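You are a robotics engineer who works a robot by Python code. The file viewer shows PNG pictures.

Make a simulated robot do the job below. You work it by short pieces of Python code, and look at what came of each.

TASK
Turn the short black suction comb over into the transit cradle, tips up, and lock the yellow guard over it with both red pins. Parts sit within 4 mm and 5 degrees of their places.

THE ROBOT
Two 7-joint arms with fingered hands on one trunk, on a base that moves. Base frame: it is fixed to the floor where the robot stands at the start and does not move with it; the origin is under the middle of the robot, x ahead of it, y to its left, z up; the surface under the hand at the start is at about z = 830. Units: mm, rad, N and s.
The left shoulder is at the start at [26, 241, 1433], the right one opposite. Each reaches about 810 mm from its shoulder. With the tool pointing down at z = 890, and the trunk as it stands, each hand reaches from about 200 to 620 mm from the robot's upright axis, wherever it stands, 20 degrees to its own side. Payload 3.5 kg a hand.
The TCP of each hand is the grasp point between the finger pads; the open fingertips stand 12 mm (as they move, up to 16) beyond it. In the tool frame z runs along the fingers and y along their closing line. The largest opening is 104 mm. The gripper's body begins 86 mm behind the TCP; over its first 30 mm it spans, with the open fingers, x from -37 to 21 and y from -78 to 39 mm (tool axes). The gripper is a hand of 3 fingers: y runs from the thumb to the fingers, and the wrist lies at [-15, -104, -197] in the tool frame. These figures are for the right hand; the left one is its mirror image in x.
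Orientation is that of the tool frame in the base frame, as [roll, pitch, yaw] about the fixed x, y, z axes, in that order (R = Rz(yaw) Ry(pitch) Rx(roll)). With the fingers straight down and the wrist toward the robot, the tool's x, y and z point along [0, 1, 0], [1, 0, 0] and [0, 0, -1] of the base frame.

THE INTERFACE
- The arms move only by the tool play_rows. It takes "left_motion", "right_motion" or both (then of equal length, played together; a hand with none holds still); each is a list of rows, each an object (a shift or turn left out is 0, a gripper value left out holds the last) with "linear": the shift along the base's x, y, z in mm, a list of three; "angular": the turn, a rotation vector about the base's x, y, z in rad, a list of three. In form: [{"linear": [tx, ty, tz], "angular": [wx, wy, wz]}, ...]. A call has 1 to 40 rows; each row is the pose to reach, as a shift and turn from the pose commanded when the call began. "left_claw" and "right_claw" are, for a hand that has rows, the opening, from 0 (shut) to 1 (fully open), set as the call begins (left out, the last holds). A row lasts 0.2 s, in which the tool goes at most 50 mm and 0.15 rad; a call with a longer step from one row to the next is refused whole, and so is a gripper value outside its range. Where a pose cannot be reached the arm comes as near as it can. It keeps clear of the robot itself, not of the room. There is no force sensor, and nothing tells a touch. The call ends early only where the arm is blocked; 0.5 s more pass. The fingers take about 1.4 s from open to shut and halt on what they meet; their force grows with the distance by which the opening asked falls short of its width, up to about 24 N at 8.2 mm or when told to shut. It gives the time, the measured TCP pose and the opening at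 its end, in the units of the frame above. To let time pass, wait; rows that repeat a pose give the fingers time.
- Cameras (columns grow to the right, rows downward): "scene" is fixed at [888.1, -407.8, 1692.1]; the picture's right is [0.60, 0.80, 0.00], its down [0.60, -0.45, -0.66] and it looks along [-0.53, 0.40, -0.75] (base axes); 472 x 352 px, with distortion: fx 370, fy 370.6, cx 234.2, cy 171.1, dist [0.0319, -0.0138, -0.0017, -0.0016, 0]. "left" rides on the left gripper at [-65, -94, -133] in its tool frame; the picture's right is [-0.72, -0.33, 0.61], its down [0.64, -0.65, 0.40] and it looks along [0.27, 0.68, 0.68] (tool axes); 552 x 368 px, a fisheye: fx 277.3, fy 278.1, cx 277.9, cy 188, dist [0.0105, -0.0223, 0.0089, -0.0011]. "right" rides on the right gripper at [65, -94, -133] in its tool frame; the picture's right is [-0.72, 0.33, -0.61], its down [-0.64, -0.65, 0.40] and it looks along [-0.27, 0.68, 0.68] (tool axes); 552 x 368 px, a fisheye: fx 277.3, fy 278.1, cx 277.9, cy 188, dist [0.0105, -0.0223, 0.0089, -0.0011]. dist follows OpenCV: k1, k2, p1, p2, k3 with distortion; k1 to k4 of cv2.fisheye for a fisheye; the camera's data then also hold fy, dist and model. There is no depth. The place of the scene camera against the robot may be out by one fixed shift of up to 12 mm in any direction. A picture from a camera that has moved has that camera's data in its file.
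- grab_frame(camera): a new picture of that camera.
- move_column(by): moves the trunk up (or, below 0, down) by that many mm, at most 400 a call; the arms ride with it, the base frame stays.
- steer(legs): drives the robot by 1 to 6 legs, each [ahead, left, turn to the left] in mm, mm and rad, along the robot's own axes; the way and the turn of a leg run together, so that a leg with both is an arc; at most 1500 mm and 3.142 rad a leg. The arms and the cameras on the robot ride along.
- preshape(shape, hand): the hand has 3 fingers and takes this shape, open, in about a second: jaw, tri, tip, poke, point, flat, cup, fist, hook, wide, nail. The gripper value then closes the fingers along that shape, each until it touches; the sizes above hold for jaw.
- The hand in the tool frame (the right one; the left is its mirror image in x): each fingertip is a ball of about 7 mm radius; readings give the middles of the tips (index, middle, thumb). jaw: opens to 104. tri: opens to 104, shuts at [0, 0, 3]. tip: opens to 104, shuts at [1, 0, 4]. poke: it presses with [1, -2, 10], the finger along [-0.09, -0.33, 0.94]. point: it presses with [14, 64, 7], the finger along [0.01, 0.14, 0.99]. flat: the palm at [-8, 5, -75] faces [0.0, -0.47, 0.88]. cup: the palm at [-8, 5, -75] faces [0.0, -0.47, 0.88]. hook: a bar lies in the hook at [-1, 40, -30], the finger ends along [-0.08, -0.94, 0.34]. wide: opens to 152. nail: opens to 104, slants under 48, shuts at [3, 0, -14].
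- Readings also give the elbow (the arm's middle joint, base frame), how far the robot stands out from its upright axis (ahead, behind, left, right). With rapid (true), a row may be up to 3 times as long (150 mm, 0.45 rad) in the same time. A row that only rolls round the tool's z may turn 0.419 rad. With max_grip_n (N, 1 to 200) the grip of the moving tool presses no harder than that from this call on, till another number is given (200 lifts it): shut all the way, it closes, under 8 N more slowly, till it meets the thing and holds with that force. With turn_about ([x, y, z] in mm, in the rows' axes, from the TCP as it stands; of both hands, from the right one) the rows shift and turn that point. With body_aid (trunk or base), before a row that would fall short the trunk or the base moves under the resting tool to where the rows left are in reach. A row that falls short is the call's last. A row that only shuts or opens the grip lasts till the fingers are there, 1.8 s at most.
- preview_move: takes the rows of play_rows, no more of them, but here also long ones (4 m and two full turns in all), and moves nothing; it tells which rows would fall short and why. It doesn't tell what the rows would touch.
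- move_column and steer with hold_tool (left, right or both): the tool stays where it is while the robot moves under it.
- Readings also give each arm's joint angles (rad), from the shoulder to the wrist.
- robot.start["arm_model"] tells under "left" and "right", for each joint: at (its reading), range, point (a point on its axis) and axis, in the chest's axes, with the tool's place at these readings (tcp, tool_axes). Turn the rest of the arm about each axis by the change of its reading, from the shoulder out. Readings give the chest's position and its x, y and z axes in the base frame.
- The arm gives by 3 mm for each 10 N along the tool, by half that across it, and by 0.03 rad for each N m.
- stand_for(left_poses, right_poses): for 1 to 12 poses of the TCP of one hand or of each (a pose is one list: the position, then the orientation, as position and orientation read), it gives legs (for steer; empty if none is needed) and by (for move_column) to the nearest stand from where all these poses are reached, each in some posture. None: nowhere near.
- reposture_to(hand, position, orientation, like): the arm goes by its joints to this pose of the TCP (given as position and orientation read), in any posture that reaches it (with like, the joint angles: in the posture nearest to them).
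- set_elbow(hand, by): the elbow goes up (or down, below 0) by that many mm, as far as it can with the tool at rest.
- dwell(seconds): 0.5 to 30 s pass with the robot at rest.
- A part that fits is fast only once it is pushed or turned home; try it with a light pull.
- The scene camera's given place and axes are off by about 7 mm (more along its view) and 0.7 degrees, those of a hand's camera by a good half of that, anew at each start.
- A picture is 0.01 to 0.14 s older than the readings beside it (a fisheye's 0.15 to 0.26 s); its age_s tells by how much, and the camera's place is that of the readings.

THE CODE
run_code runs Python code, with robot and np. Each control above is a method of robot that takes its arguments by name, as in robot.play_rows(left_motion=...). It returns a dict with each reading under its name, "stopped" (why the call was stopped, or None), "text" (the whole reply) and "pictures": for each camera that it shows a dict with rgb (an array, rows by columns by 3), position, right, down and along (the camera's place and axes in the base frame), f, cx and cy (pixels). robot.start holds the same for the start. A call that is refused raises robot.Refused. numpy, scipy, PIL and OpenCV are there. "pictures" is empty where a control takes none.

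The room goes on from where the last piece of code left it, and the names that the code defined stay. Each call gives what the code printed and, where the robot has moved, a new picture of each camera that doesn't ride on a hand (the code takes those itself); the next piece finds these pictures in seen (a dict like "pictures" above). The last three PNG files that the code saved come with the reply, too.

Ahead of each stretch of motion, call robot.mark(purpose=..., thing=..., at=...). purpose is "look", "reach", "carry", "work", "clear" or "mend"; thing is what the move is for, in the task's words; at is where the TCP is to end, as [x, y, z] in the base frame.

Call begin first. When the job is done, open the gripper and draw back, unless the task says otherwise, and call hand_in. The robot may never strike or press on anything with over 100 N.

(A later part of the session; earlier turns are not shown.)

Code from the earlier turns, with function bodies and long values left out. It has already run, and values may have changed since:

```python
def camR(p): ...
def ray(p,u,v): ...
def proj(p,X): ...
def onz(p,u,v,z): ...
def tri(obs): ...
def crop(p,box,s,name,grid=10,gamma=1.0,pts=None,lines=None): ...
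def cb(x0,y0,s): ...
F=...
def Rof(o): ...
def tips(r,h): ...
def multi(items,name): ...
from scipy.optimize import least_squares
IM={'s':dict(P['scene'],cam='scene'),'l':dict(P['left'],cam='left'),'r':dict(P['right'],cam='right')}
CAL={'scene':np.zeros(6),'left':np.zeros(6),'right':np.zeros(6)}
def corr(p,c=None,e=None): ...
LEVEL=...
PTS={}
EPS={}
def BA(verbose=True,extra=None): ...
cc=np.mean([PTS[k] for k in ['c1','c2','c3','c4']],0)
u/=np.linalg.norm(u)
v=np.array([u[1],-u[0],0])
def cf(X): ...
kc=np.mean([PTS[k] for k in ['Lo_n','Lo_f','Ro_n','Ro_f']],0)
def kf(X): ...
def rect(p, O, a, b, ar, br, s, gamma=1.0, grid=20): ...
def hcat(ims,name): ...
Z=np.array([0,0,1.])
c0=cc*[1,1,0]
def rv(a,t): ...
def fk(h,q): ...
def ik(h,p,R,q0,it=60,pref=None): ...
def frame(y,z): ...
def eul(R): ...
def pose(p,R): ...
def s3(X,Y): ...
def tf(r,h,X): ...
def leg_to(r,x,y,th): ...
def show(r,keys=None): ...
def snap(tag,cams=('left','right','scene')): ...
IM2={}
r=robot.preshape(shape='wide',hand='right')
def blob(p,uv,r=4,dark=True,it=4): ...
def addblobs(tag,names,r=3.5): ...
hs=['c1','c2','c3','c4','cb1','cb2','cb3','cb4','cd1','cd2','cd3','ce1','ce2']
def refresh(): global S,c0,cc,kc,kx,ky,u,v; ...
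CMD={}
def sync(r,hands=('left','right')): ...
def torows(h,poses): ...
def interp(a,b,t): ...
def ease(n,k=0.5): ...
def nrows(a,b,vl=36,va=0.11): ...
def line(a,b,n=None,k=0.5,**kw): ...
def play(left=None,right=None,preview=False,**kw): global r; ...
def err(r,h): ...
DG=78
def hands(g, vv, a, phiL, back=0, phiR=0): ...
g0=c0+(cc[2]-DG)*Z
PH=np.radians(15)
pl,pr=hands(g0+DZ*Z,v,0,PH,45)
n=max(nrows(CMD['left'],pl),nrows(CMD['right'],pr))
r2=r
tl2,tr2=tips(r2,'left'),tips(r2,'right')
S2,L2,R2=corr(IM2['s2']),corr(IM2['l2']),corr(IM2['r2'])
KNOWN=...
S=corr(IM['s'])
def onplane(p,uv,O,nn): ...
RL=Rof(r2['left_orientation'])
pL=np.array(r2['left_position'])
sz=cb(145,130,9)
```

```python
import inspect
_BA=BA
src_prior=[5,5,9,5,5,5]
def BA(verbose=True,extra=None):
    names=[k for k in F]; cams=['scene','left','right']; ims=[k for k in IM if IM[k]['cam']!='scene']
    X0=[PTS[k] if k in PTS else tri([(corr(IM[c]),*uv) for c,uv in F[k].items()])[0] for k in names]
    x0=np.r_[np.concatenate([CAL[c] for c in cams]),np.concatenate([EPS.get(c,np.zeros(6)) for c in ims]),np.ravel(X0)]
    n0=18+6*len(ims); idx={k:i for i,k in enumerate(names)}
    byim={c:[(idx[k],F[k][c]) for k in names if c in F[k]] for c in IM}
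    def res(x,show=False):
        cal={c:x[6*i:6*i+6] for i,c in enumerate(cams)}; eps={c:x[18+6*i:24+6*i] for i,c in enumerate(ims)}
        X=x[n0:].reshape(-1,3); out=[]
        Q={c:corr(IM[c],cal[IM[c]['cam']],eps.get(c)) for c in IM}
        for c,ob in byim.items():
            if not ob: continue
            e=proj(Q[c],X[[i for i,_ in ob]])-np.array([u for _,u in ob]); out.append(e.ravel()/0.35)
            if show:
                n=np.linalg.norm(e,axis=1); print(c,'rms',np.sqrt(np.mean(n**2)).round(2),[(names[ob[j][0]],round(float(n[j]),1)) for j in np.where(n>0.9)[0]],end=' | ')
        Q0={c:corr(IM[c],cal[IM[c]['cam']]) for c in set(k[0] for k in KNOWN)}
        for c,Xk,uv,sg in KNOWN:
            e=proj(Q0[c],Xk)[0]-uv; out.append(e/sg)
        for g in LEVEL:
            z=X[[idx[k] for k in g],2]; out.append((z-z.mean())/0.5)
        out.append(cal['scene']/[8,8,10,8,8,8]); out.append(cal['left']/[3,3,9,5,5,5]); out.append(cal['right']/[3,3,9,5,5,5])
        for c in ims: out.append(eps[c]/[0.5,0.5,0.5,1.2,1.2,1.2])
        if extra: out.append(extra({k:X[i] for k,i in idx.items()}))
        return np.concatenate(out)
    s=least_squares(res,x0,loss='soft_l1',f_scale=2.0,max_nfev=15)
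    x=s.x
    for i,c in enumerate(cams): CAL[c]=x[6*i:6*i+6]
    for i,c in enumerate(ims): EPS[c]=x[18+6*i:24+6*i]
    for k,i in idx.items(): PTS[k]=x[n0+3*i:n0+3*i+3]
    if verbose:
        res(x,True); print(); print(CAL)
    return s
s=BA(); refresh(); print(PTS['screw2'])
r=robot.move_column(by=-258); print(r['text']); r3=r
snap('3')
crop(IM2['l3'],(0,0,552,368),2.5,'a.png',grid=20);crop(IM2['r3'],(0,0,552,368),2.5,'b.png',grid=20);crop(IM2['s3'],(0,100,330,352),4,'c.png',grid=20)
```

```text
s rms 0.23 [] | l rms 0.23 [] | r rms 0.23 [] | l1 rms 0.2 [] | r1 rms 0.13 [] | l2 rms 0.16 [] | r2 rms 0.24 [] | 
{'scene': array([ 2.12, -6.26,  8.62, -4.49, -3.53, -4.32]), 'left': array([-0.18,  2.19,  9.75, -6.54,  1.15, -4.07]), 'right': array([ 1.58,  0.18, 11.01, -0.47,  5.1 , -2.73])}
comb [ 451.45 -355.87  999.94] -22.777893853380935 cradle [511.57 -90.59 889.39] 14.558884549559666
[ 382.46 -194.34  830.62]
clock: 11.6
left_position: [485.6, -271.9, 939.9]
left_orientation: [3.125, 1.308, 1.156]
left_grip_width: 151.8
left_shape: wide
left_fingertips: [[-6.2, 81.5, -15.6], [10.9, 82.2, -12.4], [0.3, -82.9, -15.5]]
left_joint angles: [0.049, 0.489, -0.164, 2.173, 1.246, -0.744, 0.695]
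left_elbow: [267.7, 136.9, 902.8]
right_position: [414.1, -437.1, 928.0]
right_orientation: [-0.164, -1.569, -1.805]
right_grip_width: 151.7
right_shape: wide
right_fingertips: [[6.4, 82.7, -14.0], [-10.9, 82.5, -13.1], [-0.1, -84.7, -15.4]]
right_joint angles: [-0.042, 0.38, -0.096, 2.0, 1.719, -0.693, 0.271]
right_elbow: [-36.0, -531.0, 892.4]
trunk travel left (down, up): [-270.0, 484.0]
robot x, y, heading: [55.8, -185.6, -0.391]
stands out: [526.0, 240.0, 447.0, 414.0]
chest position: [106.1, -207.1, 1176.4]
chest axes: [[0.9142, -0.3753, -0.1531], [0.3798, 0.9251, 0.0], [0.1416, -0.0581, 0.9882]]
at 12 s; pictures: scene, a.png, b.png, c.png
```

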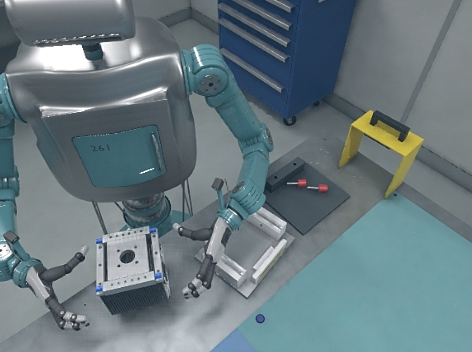

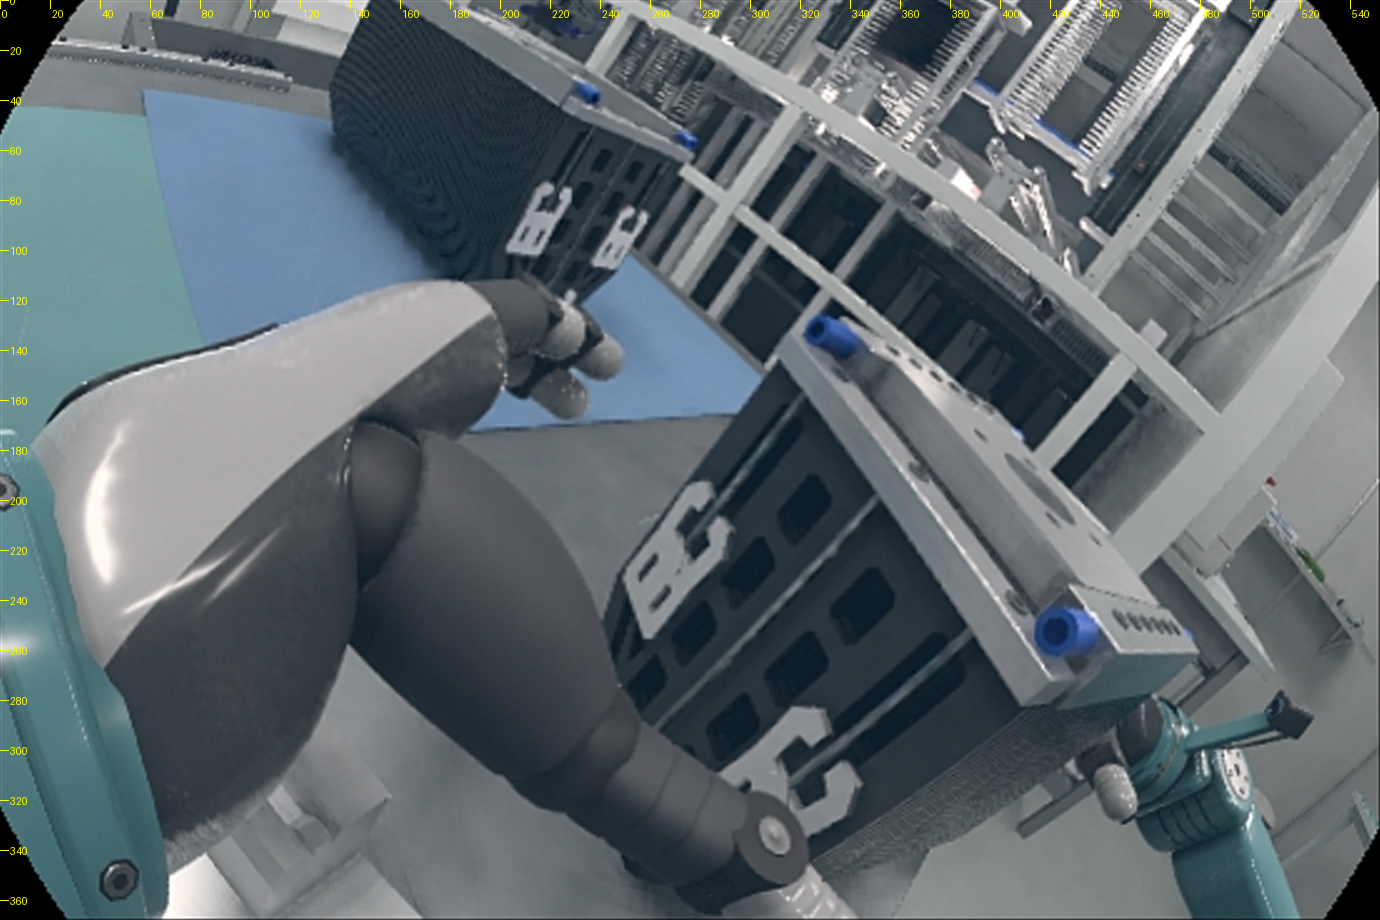

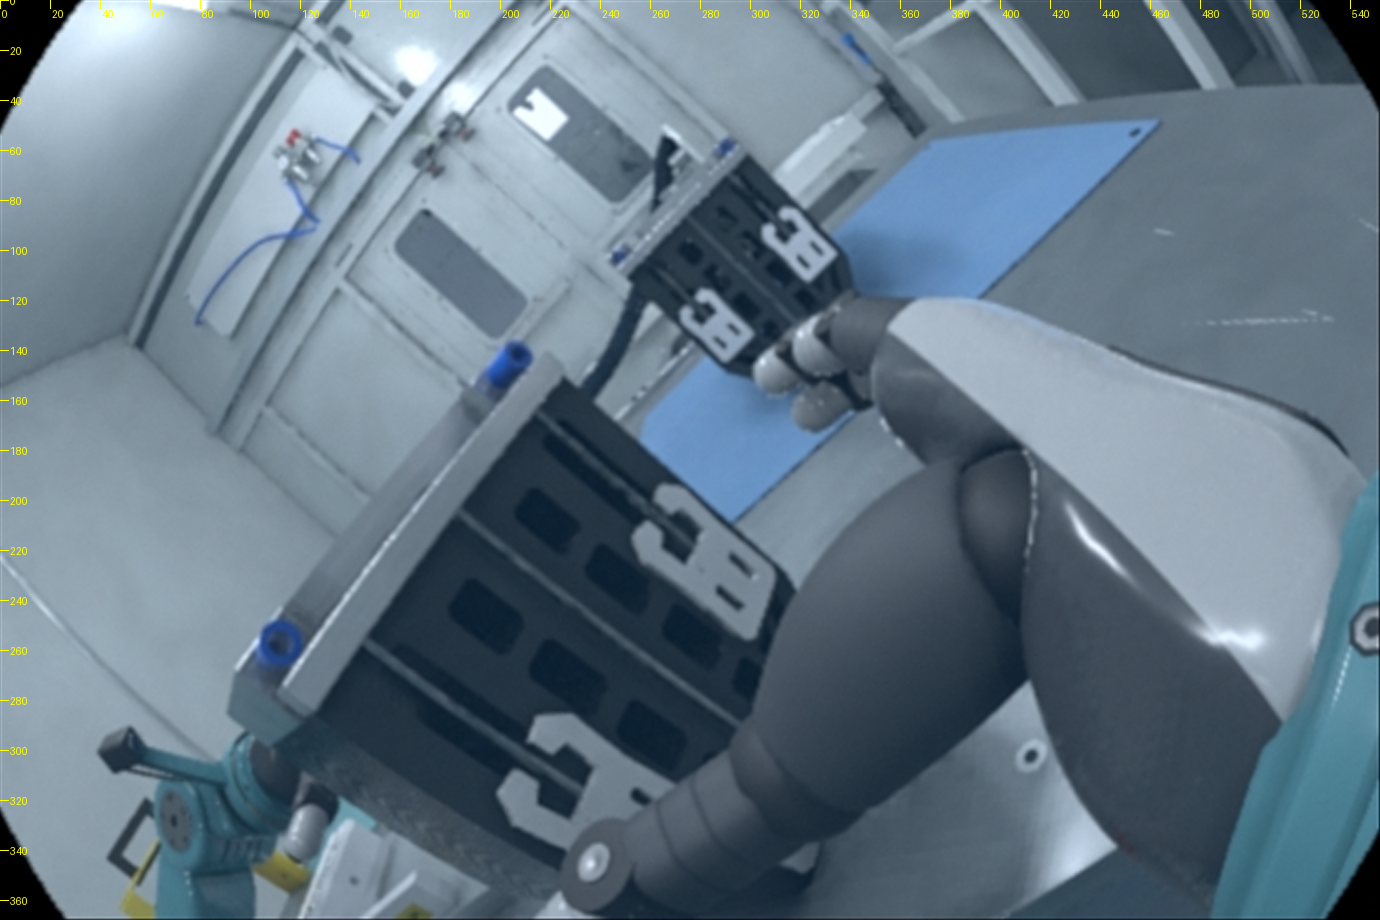

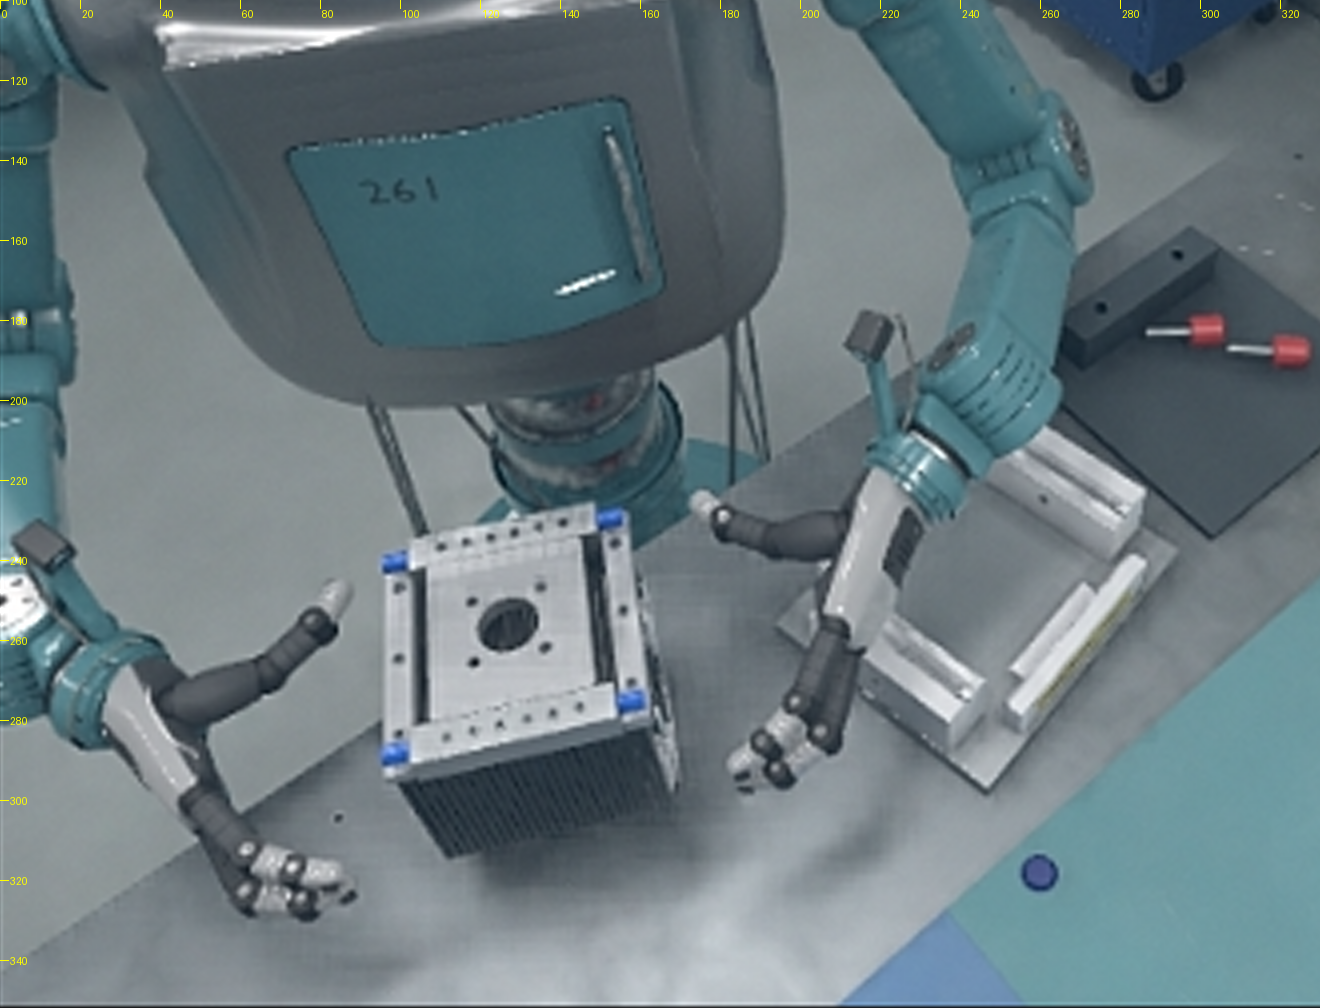

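```python
L3,R3=corr(IM2['l3']),corr(IM2['r3'])
hcat([rect(L3,c0+61*u,v,Z,(-90,90),(820,1020),4,0.6,10),rect(R3,c0-61*u,v,Z,(-90,90),(820,1020),4,0.6,10)],'a.png')
E=[]
for su in (-1,1):
  for sv in (-1,1):
    E.append((c0+su*61*u+sv*60*v+872*Z,c0+su*61*u+sv*60*v+978*Z))
  E.append((c0+su*64*u-64*v+989*Z,c0+su*64*u+64*v+989*Z))
for sv in (-1,1): E.append((c0+sv*64*v-49.5*u+1000*Z,c0+sv*64*v+49.5*u+1000*Z))
crop(L3,(230,110,500,368),4,'b.png',gamma=0.7,lines=E,grid=20);crop(R3,(70,120,340,368),4,'c.png',gamma=0.7,lines=E,grid=20)
sync(r3)
UG=48; g0=c0+(cc[2]-DG)*Z
seq=[hands(g0,v,0,PH,0)]
for a in np.linspace(0,np.pi,19): seq.append(hands(g0+85*Z,v,a,PH*np.clip(1.5-a/(np.pi/2),0,1)))
seq+= [hands(g0+40*Z,v,np.pi,0),hands(g0+10*Z,v,np.pi,0),hands(g0+10*Z,v,np.pi,0,45)]
play([x[0] for x in seq],[x[1] for x in seq],preview=True)
```

```text
every row is in reach
left fingertips at the last pose, as now bent (base frame): [[416.0, -223.0, 925.0], [414.0, -225.0, 942.0], [568.0, -287.0, 931.0]]
right fingertips at the last pose, as now bent (base frame): [[334.0, -424.0, 926.0], [334.0, -423.0, 943.0], [486.0, -490.0, 932.0]]
at 12 s; pictures: scene, a.png, b.png, c.png
```

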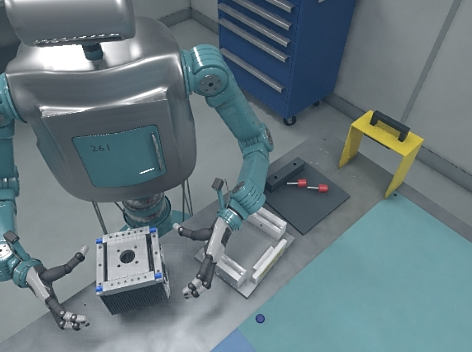

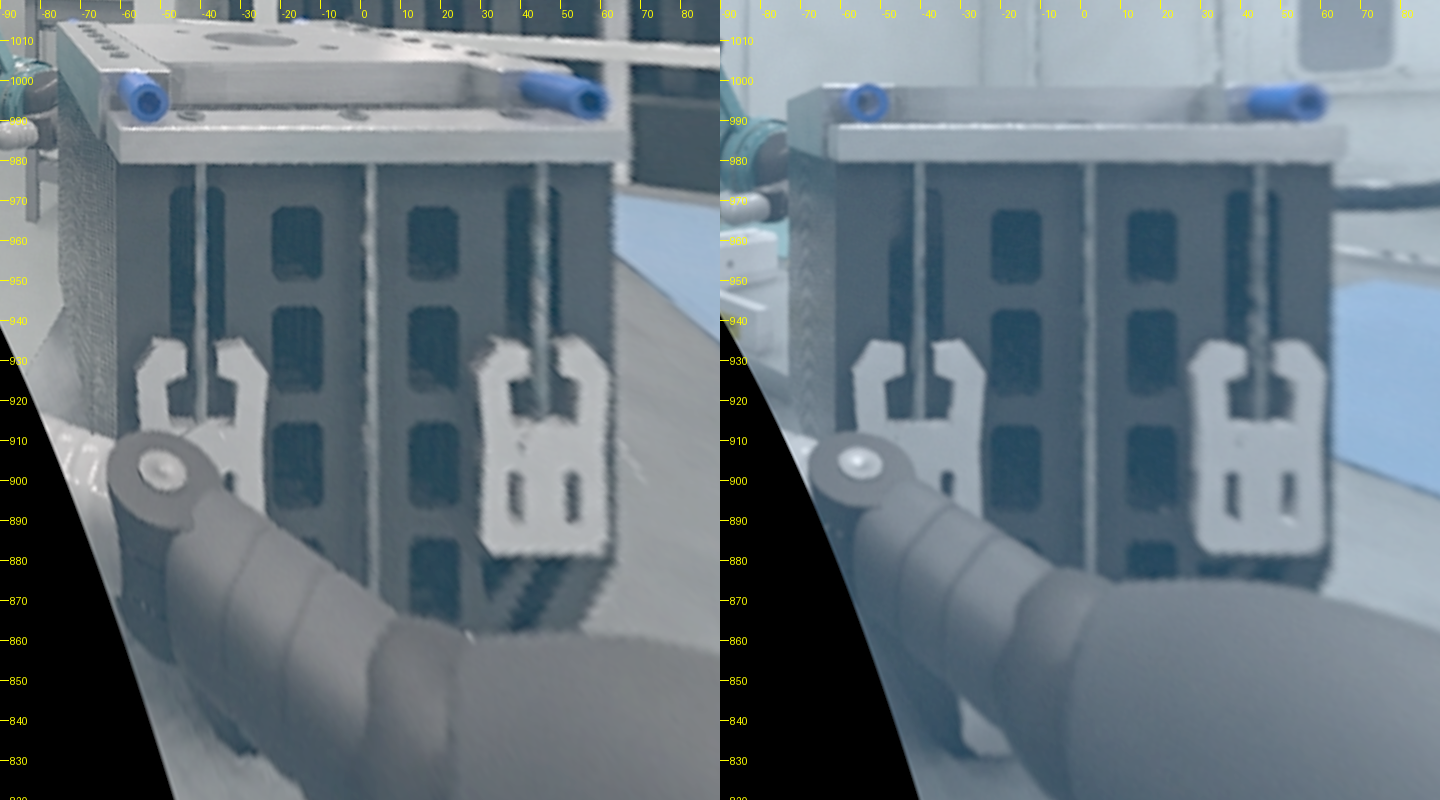

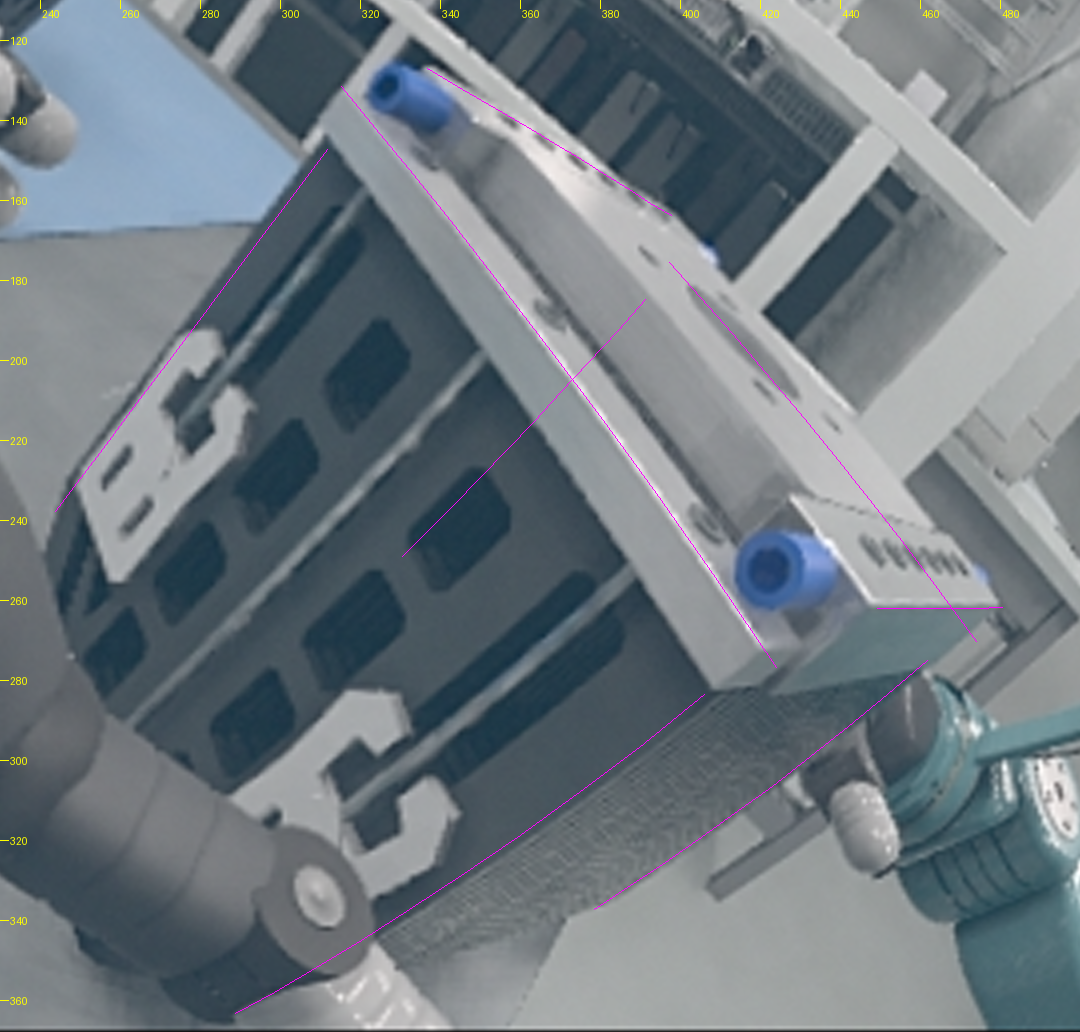

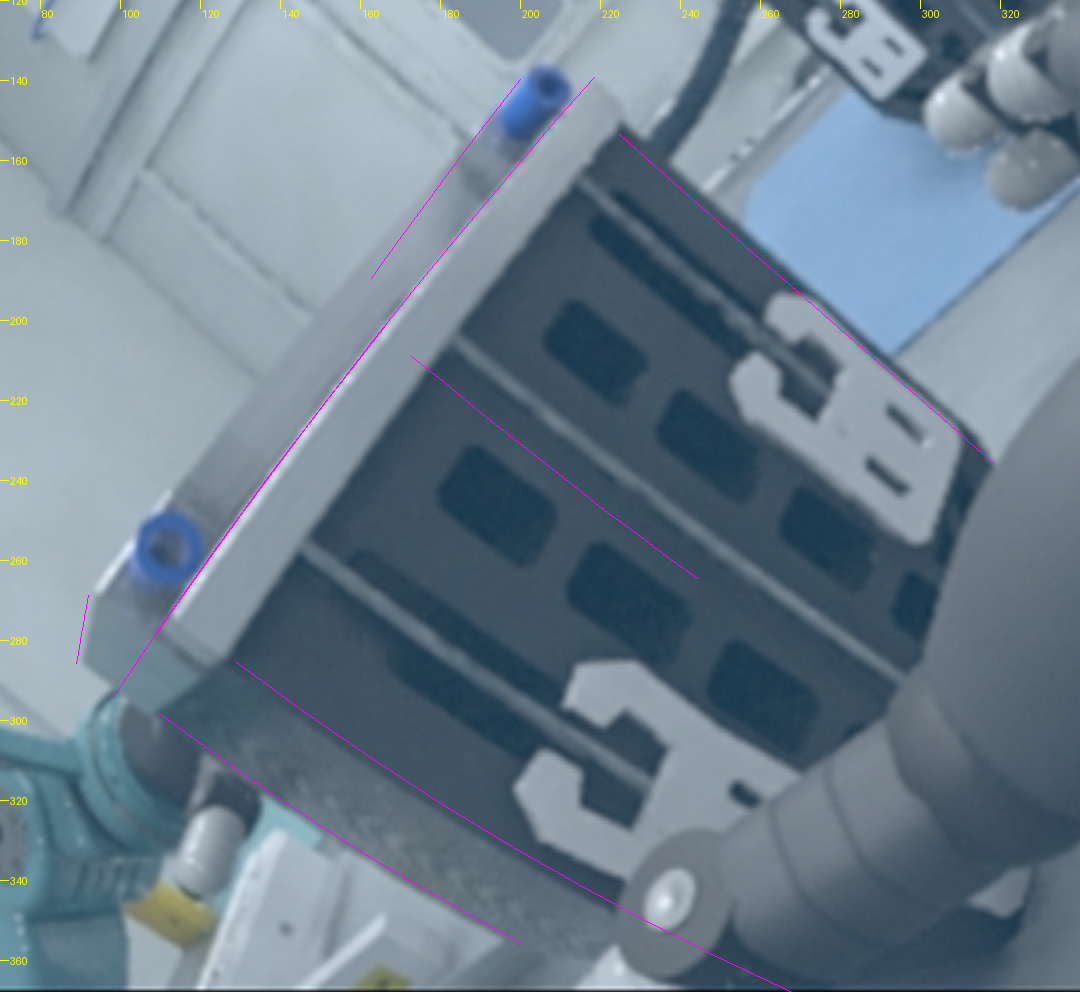

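```python
UG=49; g0=c0+0.5*v+(cc[2]-DG)*Z
gl,gr=hands(g0,v,0,PH,0)
robot.mark(purpose='reach',thing='short black suction comb',at=[float(x) for x in g0])
play(line(CMD['left'],gl,5,k=0.8),line(CMD['right'],gr,5,k=0.8)); show(r); print(err(r,'left'),err(r,'right'))
r4=r; snap('4')
crop(IM2['l4'],(0,0,552,368),2.5,'a.png',grid=20,gamma=0.8);crop(IM2['r4'],(0,0,552,368),2.5,'b.png',grid=20,gamma=0.8);crop(IM2['s4'],(30,180,260,345),5,'c.png',grid=20)
```

```text
stopped: None
  clock 13.6
  left_position [469.8, -310.1, 921.3]
  left_orientation [-3.127, 1.308, 1.186]
  left_grip_width 151.8
  left_joint angles [0.072, 0.386, -0.267, 2.135, 1.096, -0.728, 0.723]
  left_elbow [261.9, 101.6, 885.6]
  right_position [431.6, -400.9, 920.7]
  right_orientation [-0.164, -1.569, -1.805]
  right_grip_width 151.7
  right_joint angles [-0.009, 0.319, -0.199, 1.984, 1.604, -0.63, 0.304]
  right_elbow [-19.9, -514.7, 885.3]
  robot x, y, heading [55.8, -185.7, -0.391]
  chest position [106.0, -207.0, 1176.4]
(array([-1.08,  0.79, -0.64]), array([ 2.36,  3.12, -1.34])) (array([-1.34,  0.34, -1.24]), array([ 1.75, -0.42, -0.65]))
at 14 s; pictures: scene, a.png, b.png, c.png
```

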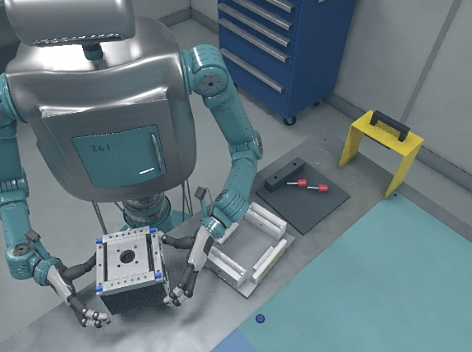

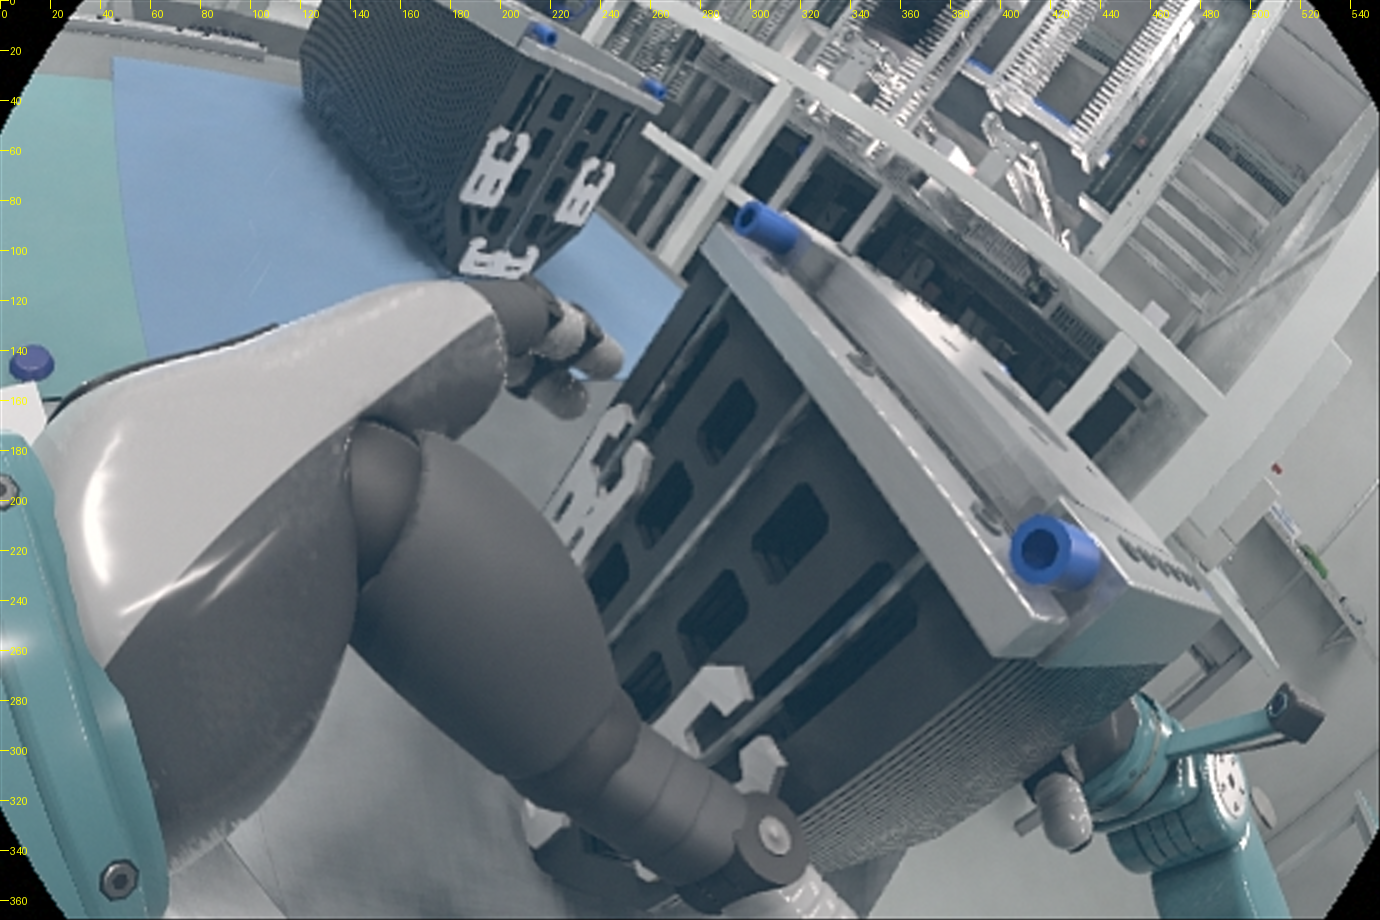

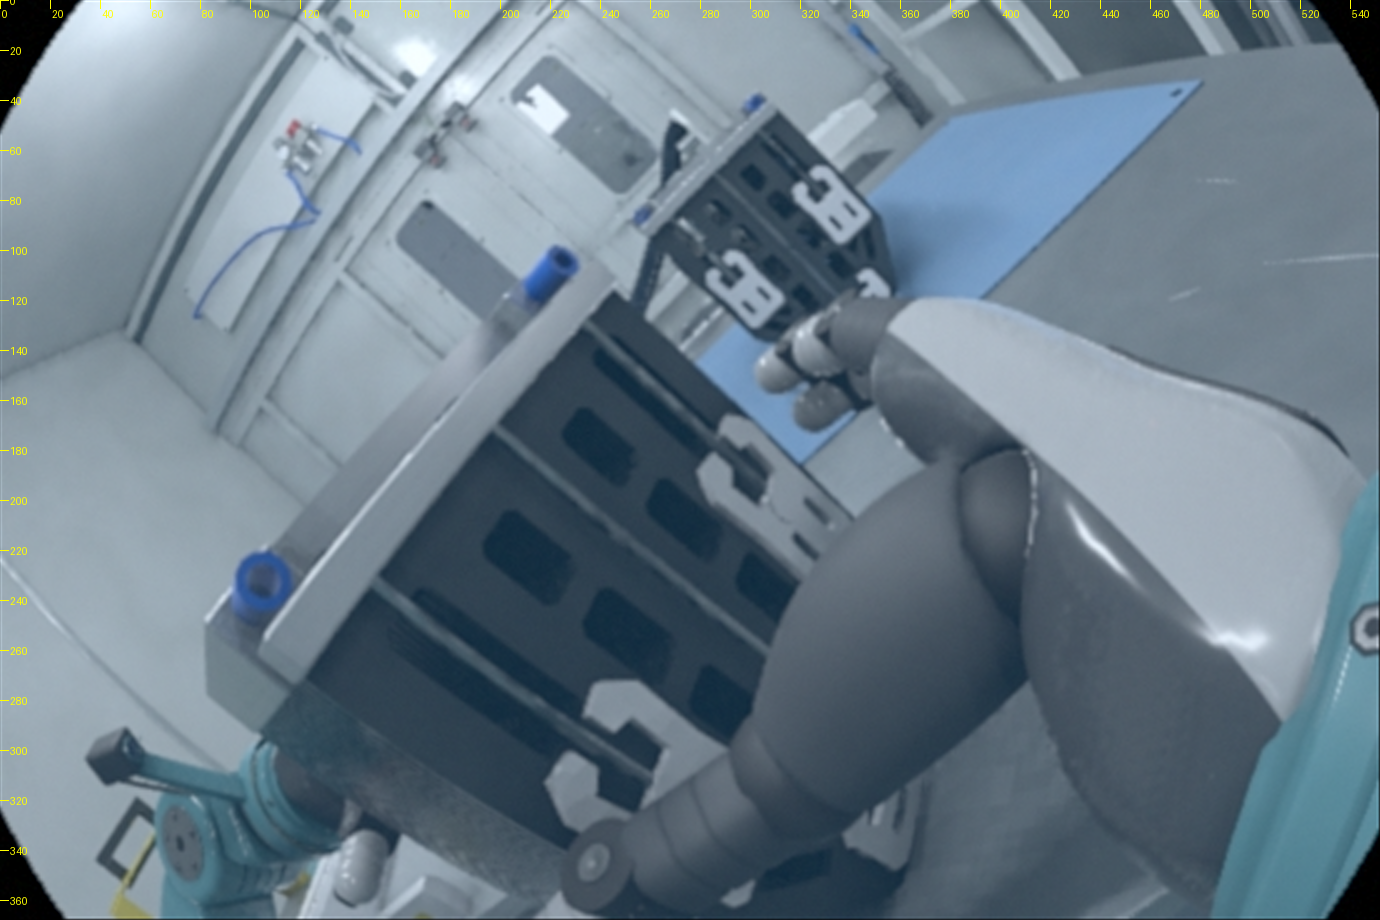

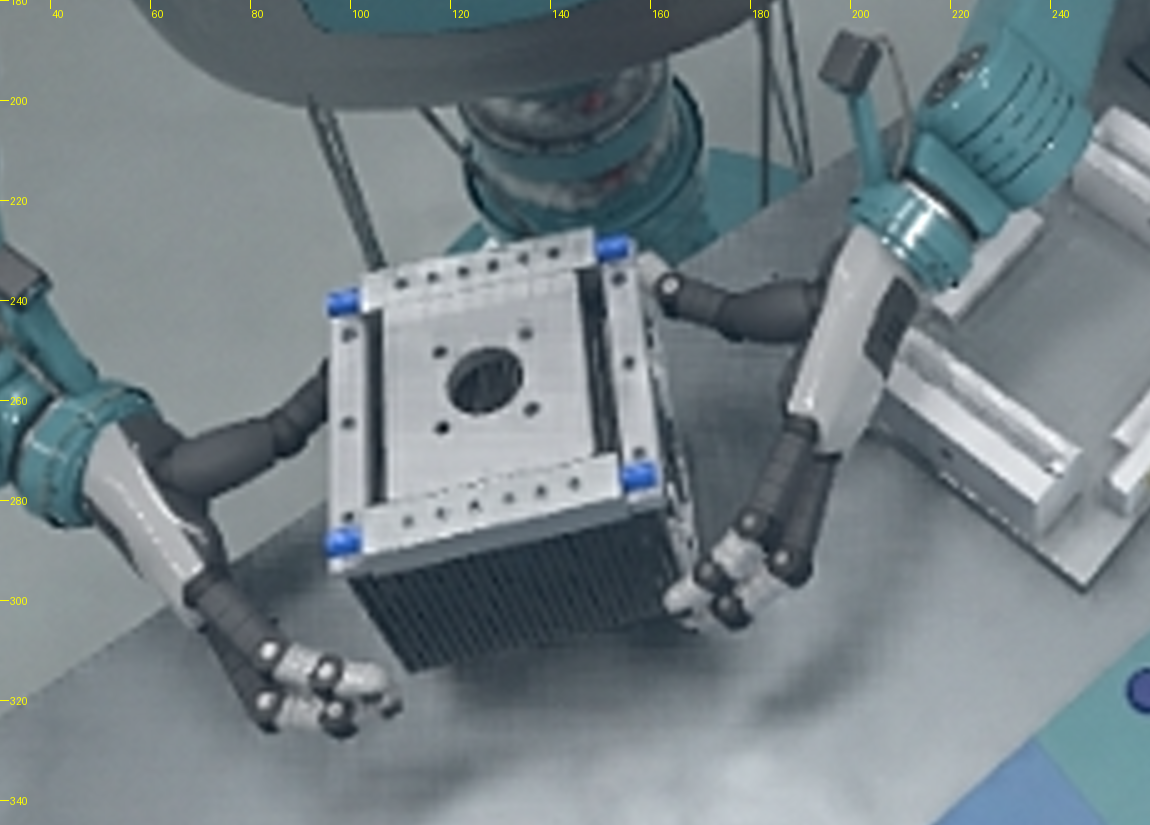

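```python
play([CMD['left']],[CMD['right']],left_claw=0.62,right_claw=0.62); show(r); print(r['left_fingertips'],r['right_fingertips']); print(err(r,'left'),err(r,'right'))
r5=r; snap('5')
crop(IM2['l5'],(0,0,552,368),2.5,'a.png',grid=20,gamma=0.8);crop(IM2['r5'],(0,0,552,368),2.5,'b.png',grid=20,gamma=0.8);crop(IM2['s5'],(30,180,260,345),5,'c.png',grid=20)
```

```text
stopped: None
  clock 15.1
  left_position [471.6, -307.9, 921.6]
  left_orientation [-3.133, 1.308, 1.185]
  left_grip_width 121.6
  left_joint angles [0.07, 0.389, -0.264, 2.135, 1.098, -0.723, 0.719]
  left_elbow [259.8, 106.4, 889.0]
  right_position [431.6, -403.8, 920.4]
  right_orientation [1.238, -1.568, 3.068]
  right_grip_width 119.7
  right_joint angles [-0.012, 0.318, -0.194, 1.984, 1.609, -0.627, 0.295]
  right_elbow [-17.0, -511.8, 883.8]
  robot x, y, heading [55.8, -185.6, -0.391]
  chest position [106.0, -207.1, 1176.4]
[[-5.0, 66.9, -2.4], [11.0, 65.2, 0.3], [0.7, -69.7, -3.6]] [[6.0, 65.8, -1.3], [-11.3, 63.9, 1.0], [-0.1, -70.8, -3.7]]
(array([ 0.72,  2.99, -0.34]), array([1.77, 1.68, 3.45])) (array([-1.34, -2.56, -1.54]), array([-0.19, -2.79, -8.84]))
at 15 s; pictures: scene, a.png, b.png, c.png
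```

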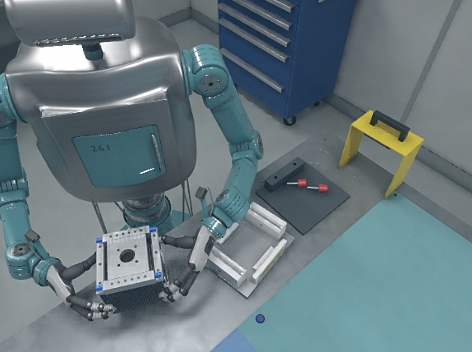

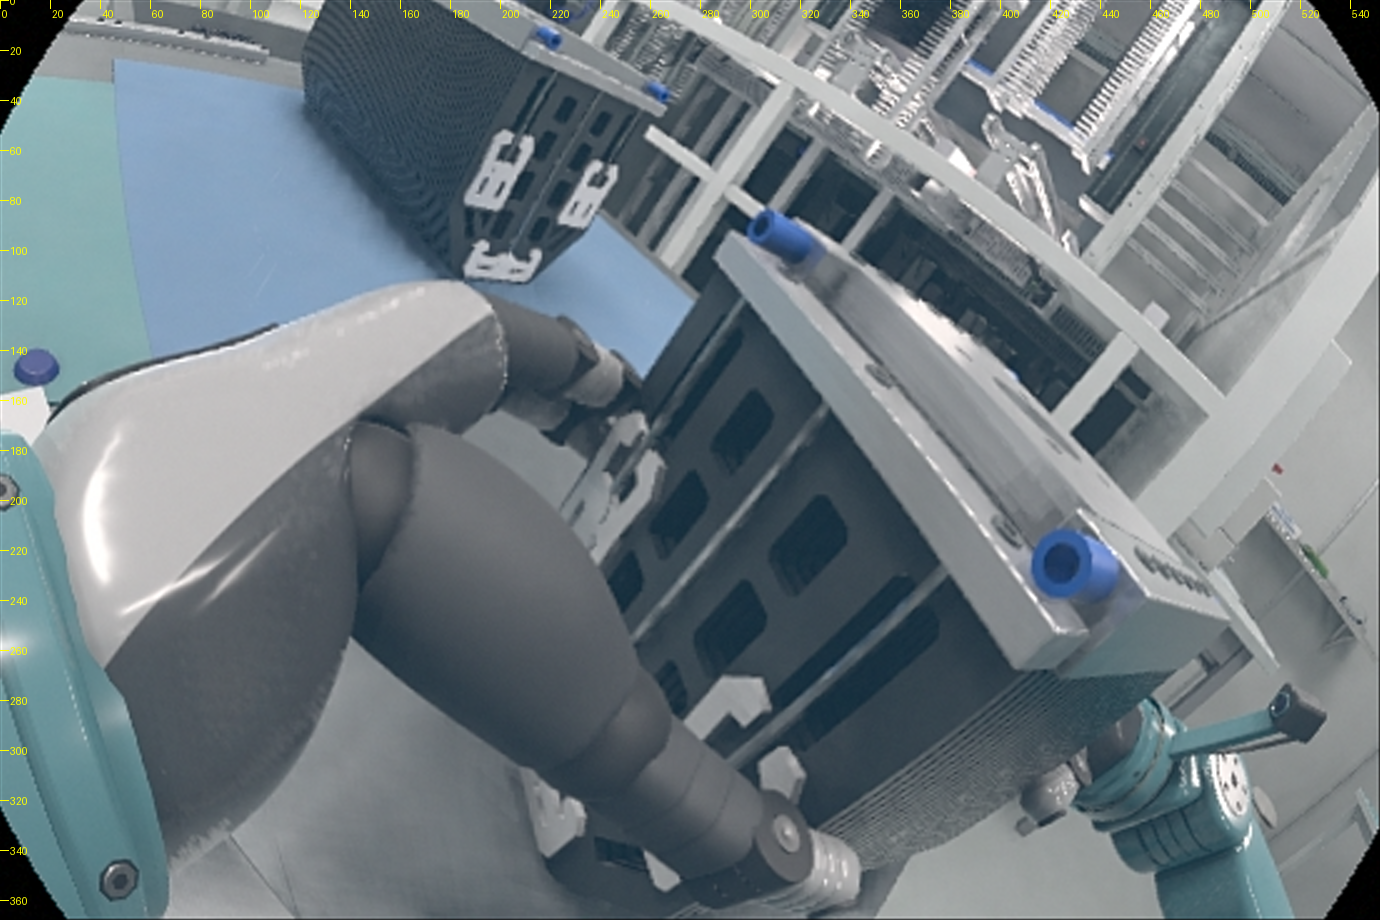

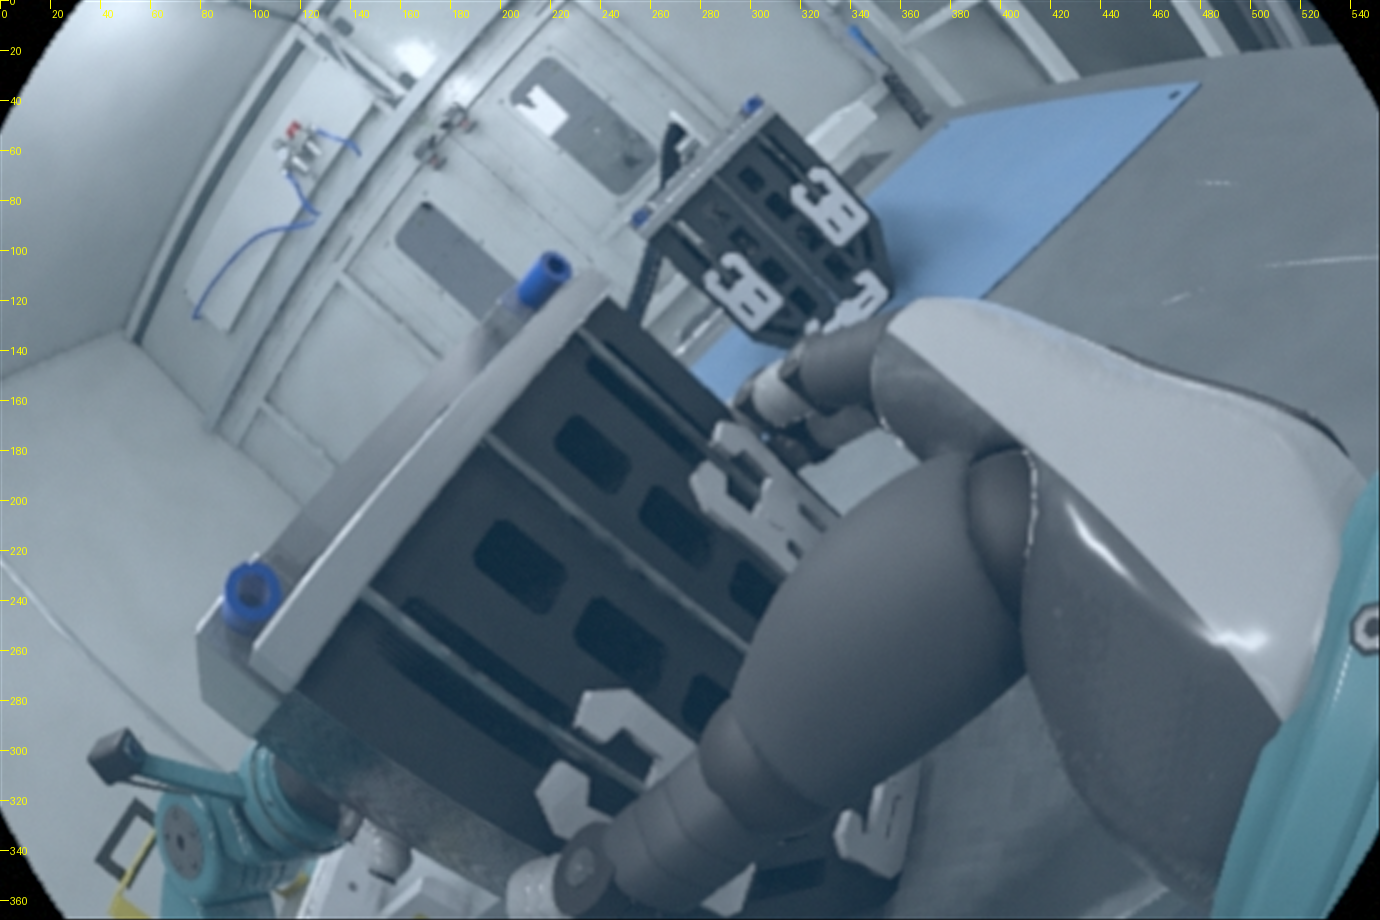

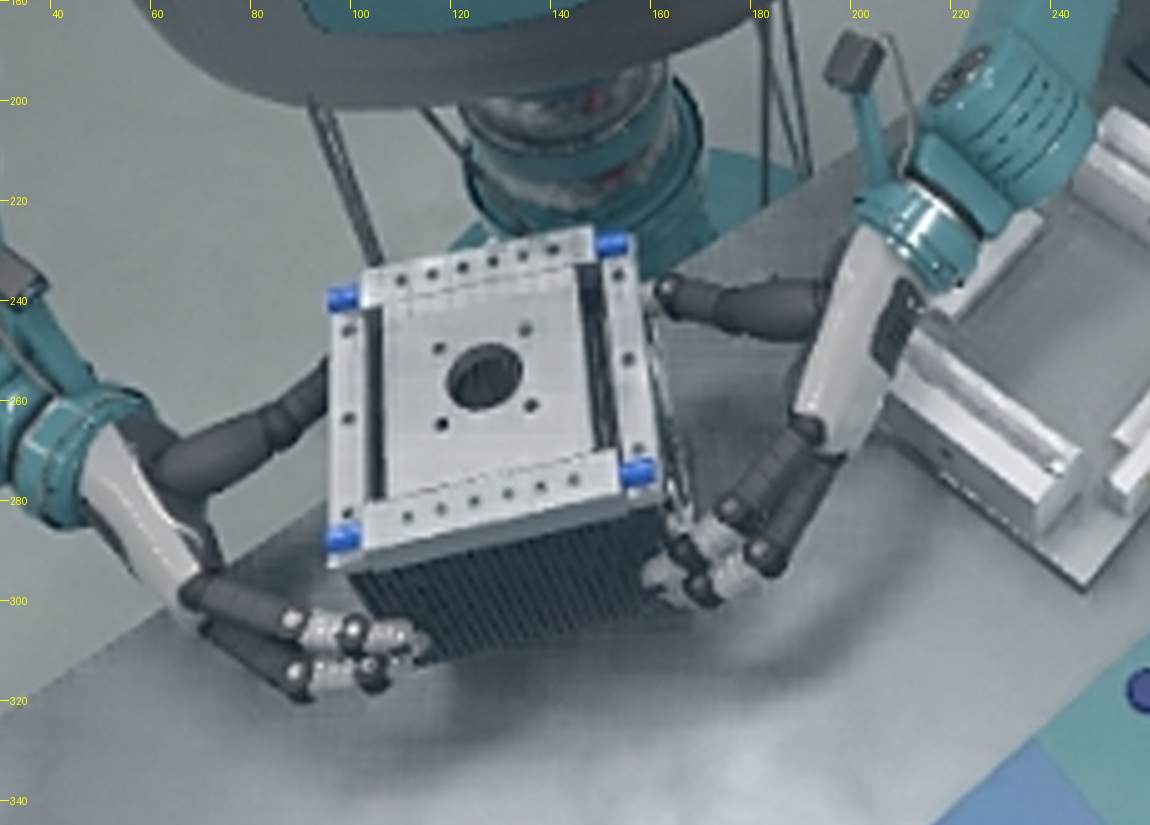

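```python
robot.mark(purpose='carry',thing='short black suction comb',at=[float(kc[0]),float(kc[1]),933])
UG=47
gl,gr=hands(g0+30*Z,v,0,PH,0)
play(line(CMD['left'],gl,5,k=0.8),line(CMD['right'],gr,5,k=0.8)); show(r); print(r['left_fingertips'],r['right_fingertips']); print(err(r,'left'),err(r,'right'))
r6=r; snap('6')
crop(IM2['l6'],(0,0,552,368),2.5,'a.png',grid=20,gamma=0.8);crop(IM2['r6'],(0,0,552,368),2.5,'b.png',grid=20,gamma=0.8);crop(IM2['s6'],(30,180,260,345),5,'c.png',grid=20,pts=[PTS[k]+30*Z for k in hs])
```

```text
stopped: None
  clock 16.6
  left_position [472.2, -308.1, 945.5]
  left_orientation [-3.104, 1.303, 1.218]
  left_grip_width 121.1
  left_joint angles [0.098, 0.377, -0.243, 2.203, 1.026, -0.798, 0.834]
  left_elbow [264.1, 99.9, 885.5]
  right_position [434.3, -405.0, 946.2]
  right_orientation [-2.024, -1.563, 0.047]
  right_grip_width 118.0
  right_joint angles [0.01, 0.354, -0.202, 2.072, 1.487, -0.611, 0.485]
  right_elbow [-16.7, -524.7, 888.2]
  robot x, y, heading [55.8, -185.7, -0.391]
  chest position [107.0, -208.2, 1176.4]
[[-4.9, 66.8, -2.1], [11.3, 66.1, -0.2], [1.5, -70.4, -4.2]] [[4.9, 64.5, -1.1], [-10.9, 64.1, 1.0], [-2.1, -71.3, -4.0]]
(array([ 2.1 ,  4.63, -6.44]), array([9.18, 6.96, 8.47])) (array([ 0.59, -5.6 , -5.74]), array([-0.4 ,  7.79, -8.65]))
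at 17 s; pictures: scene, a.png, b.png, c.png
```

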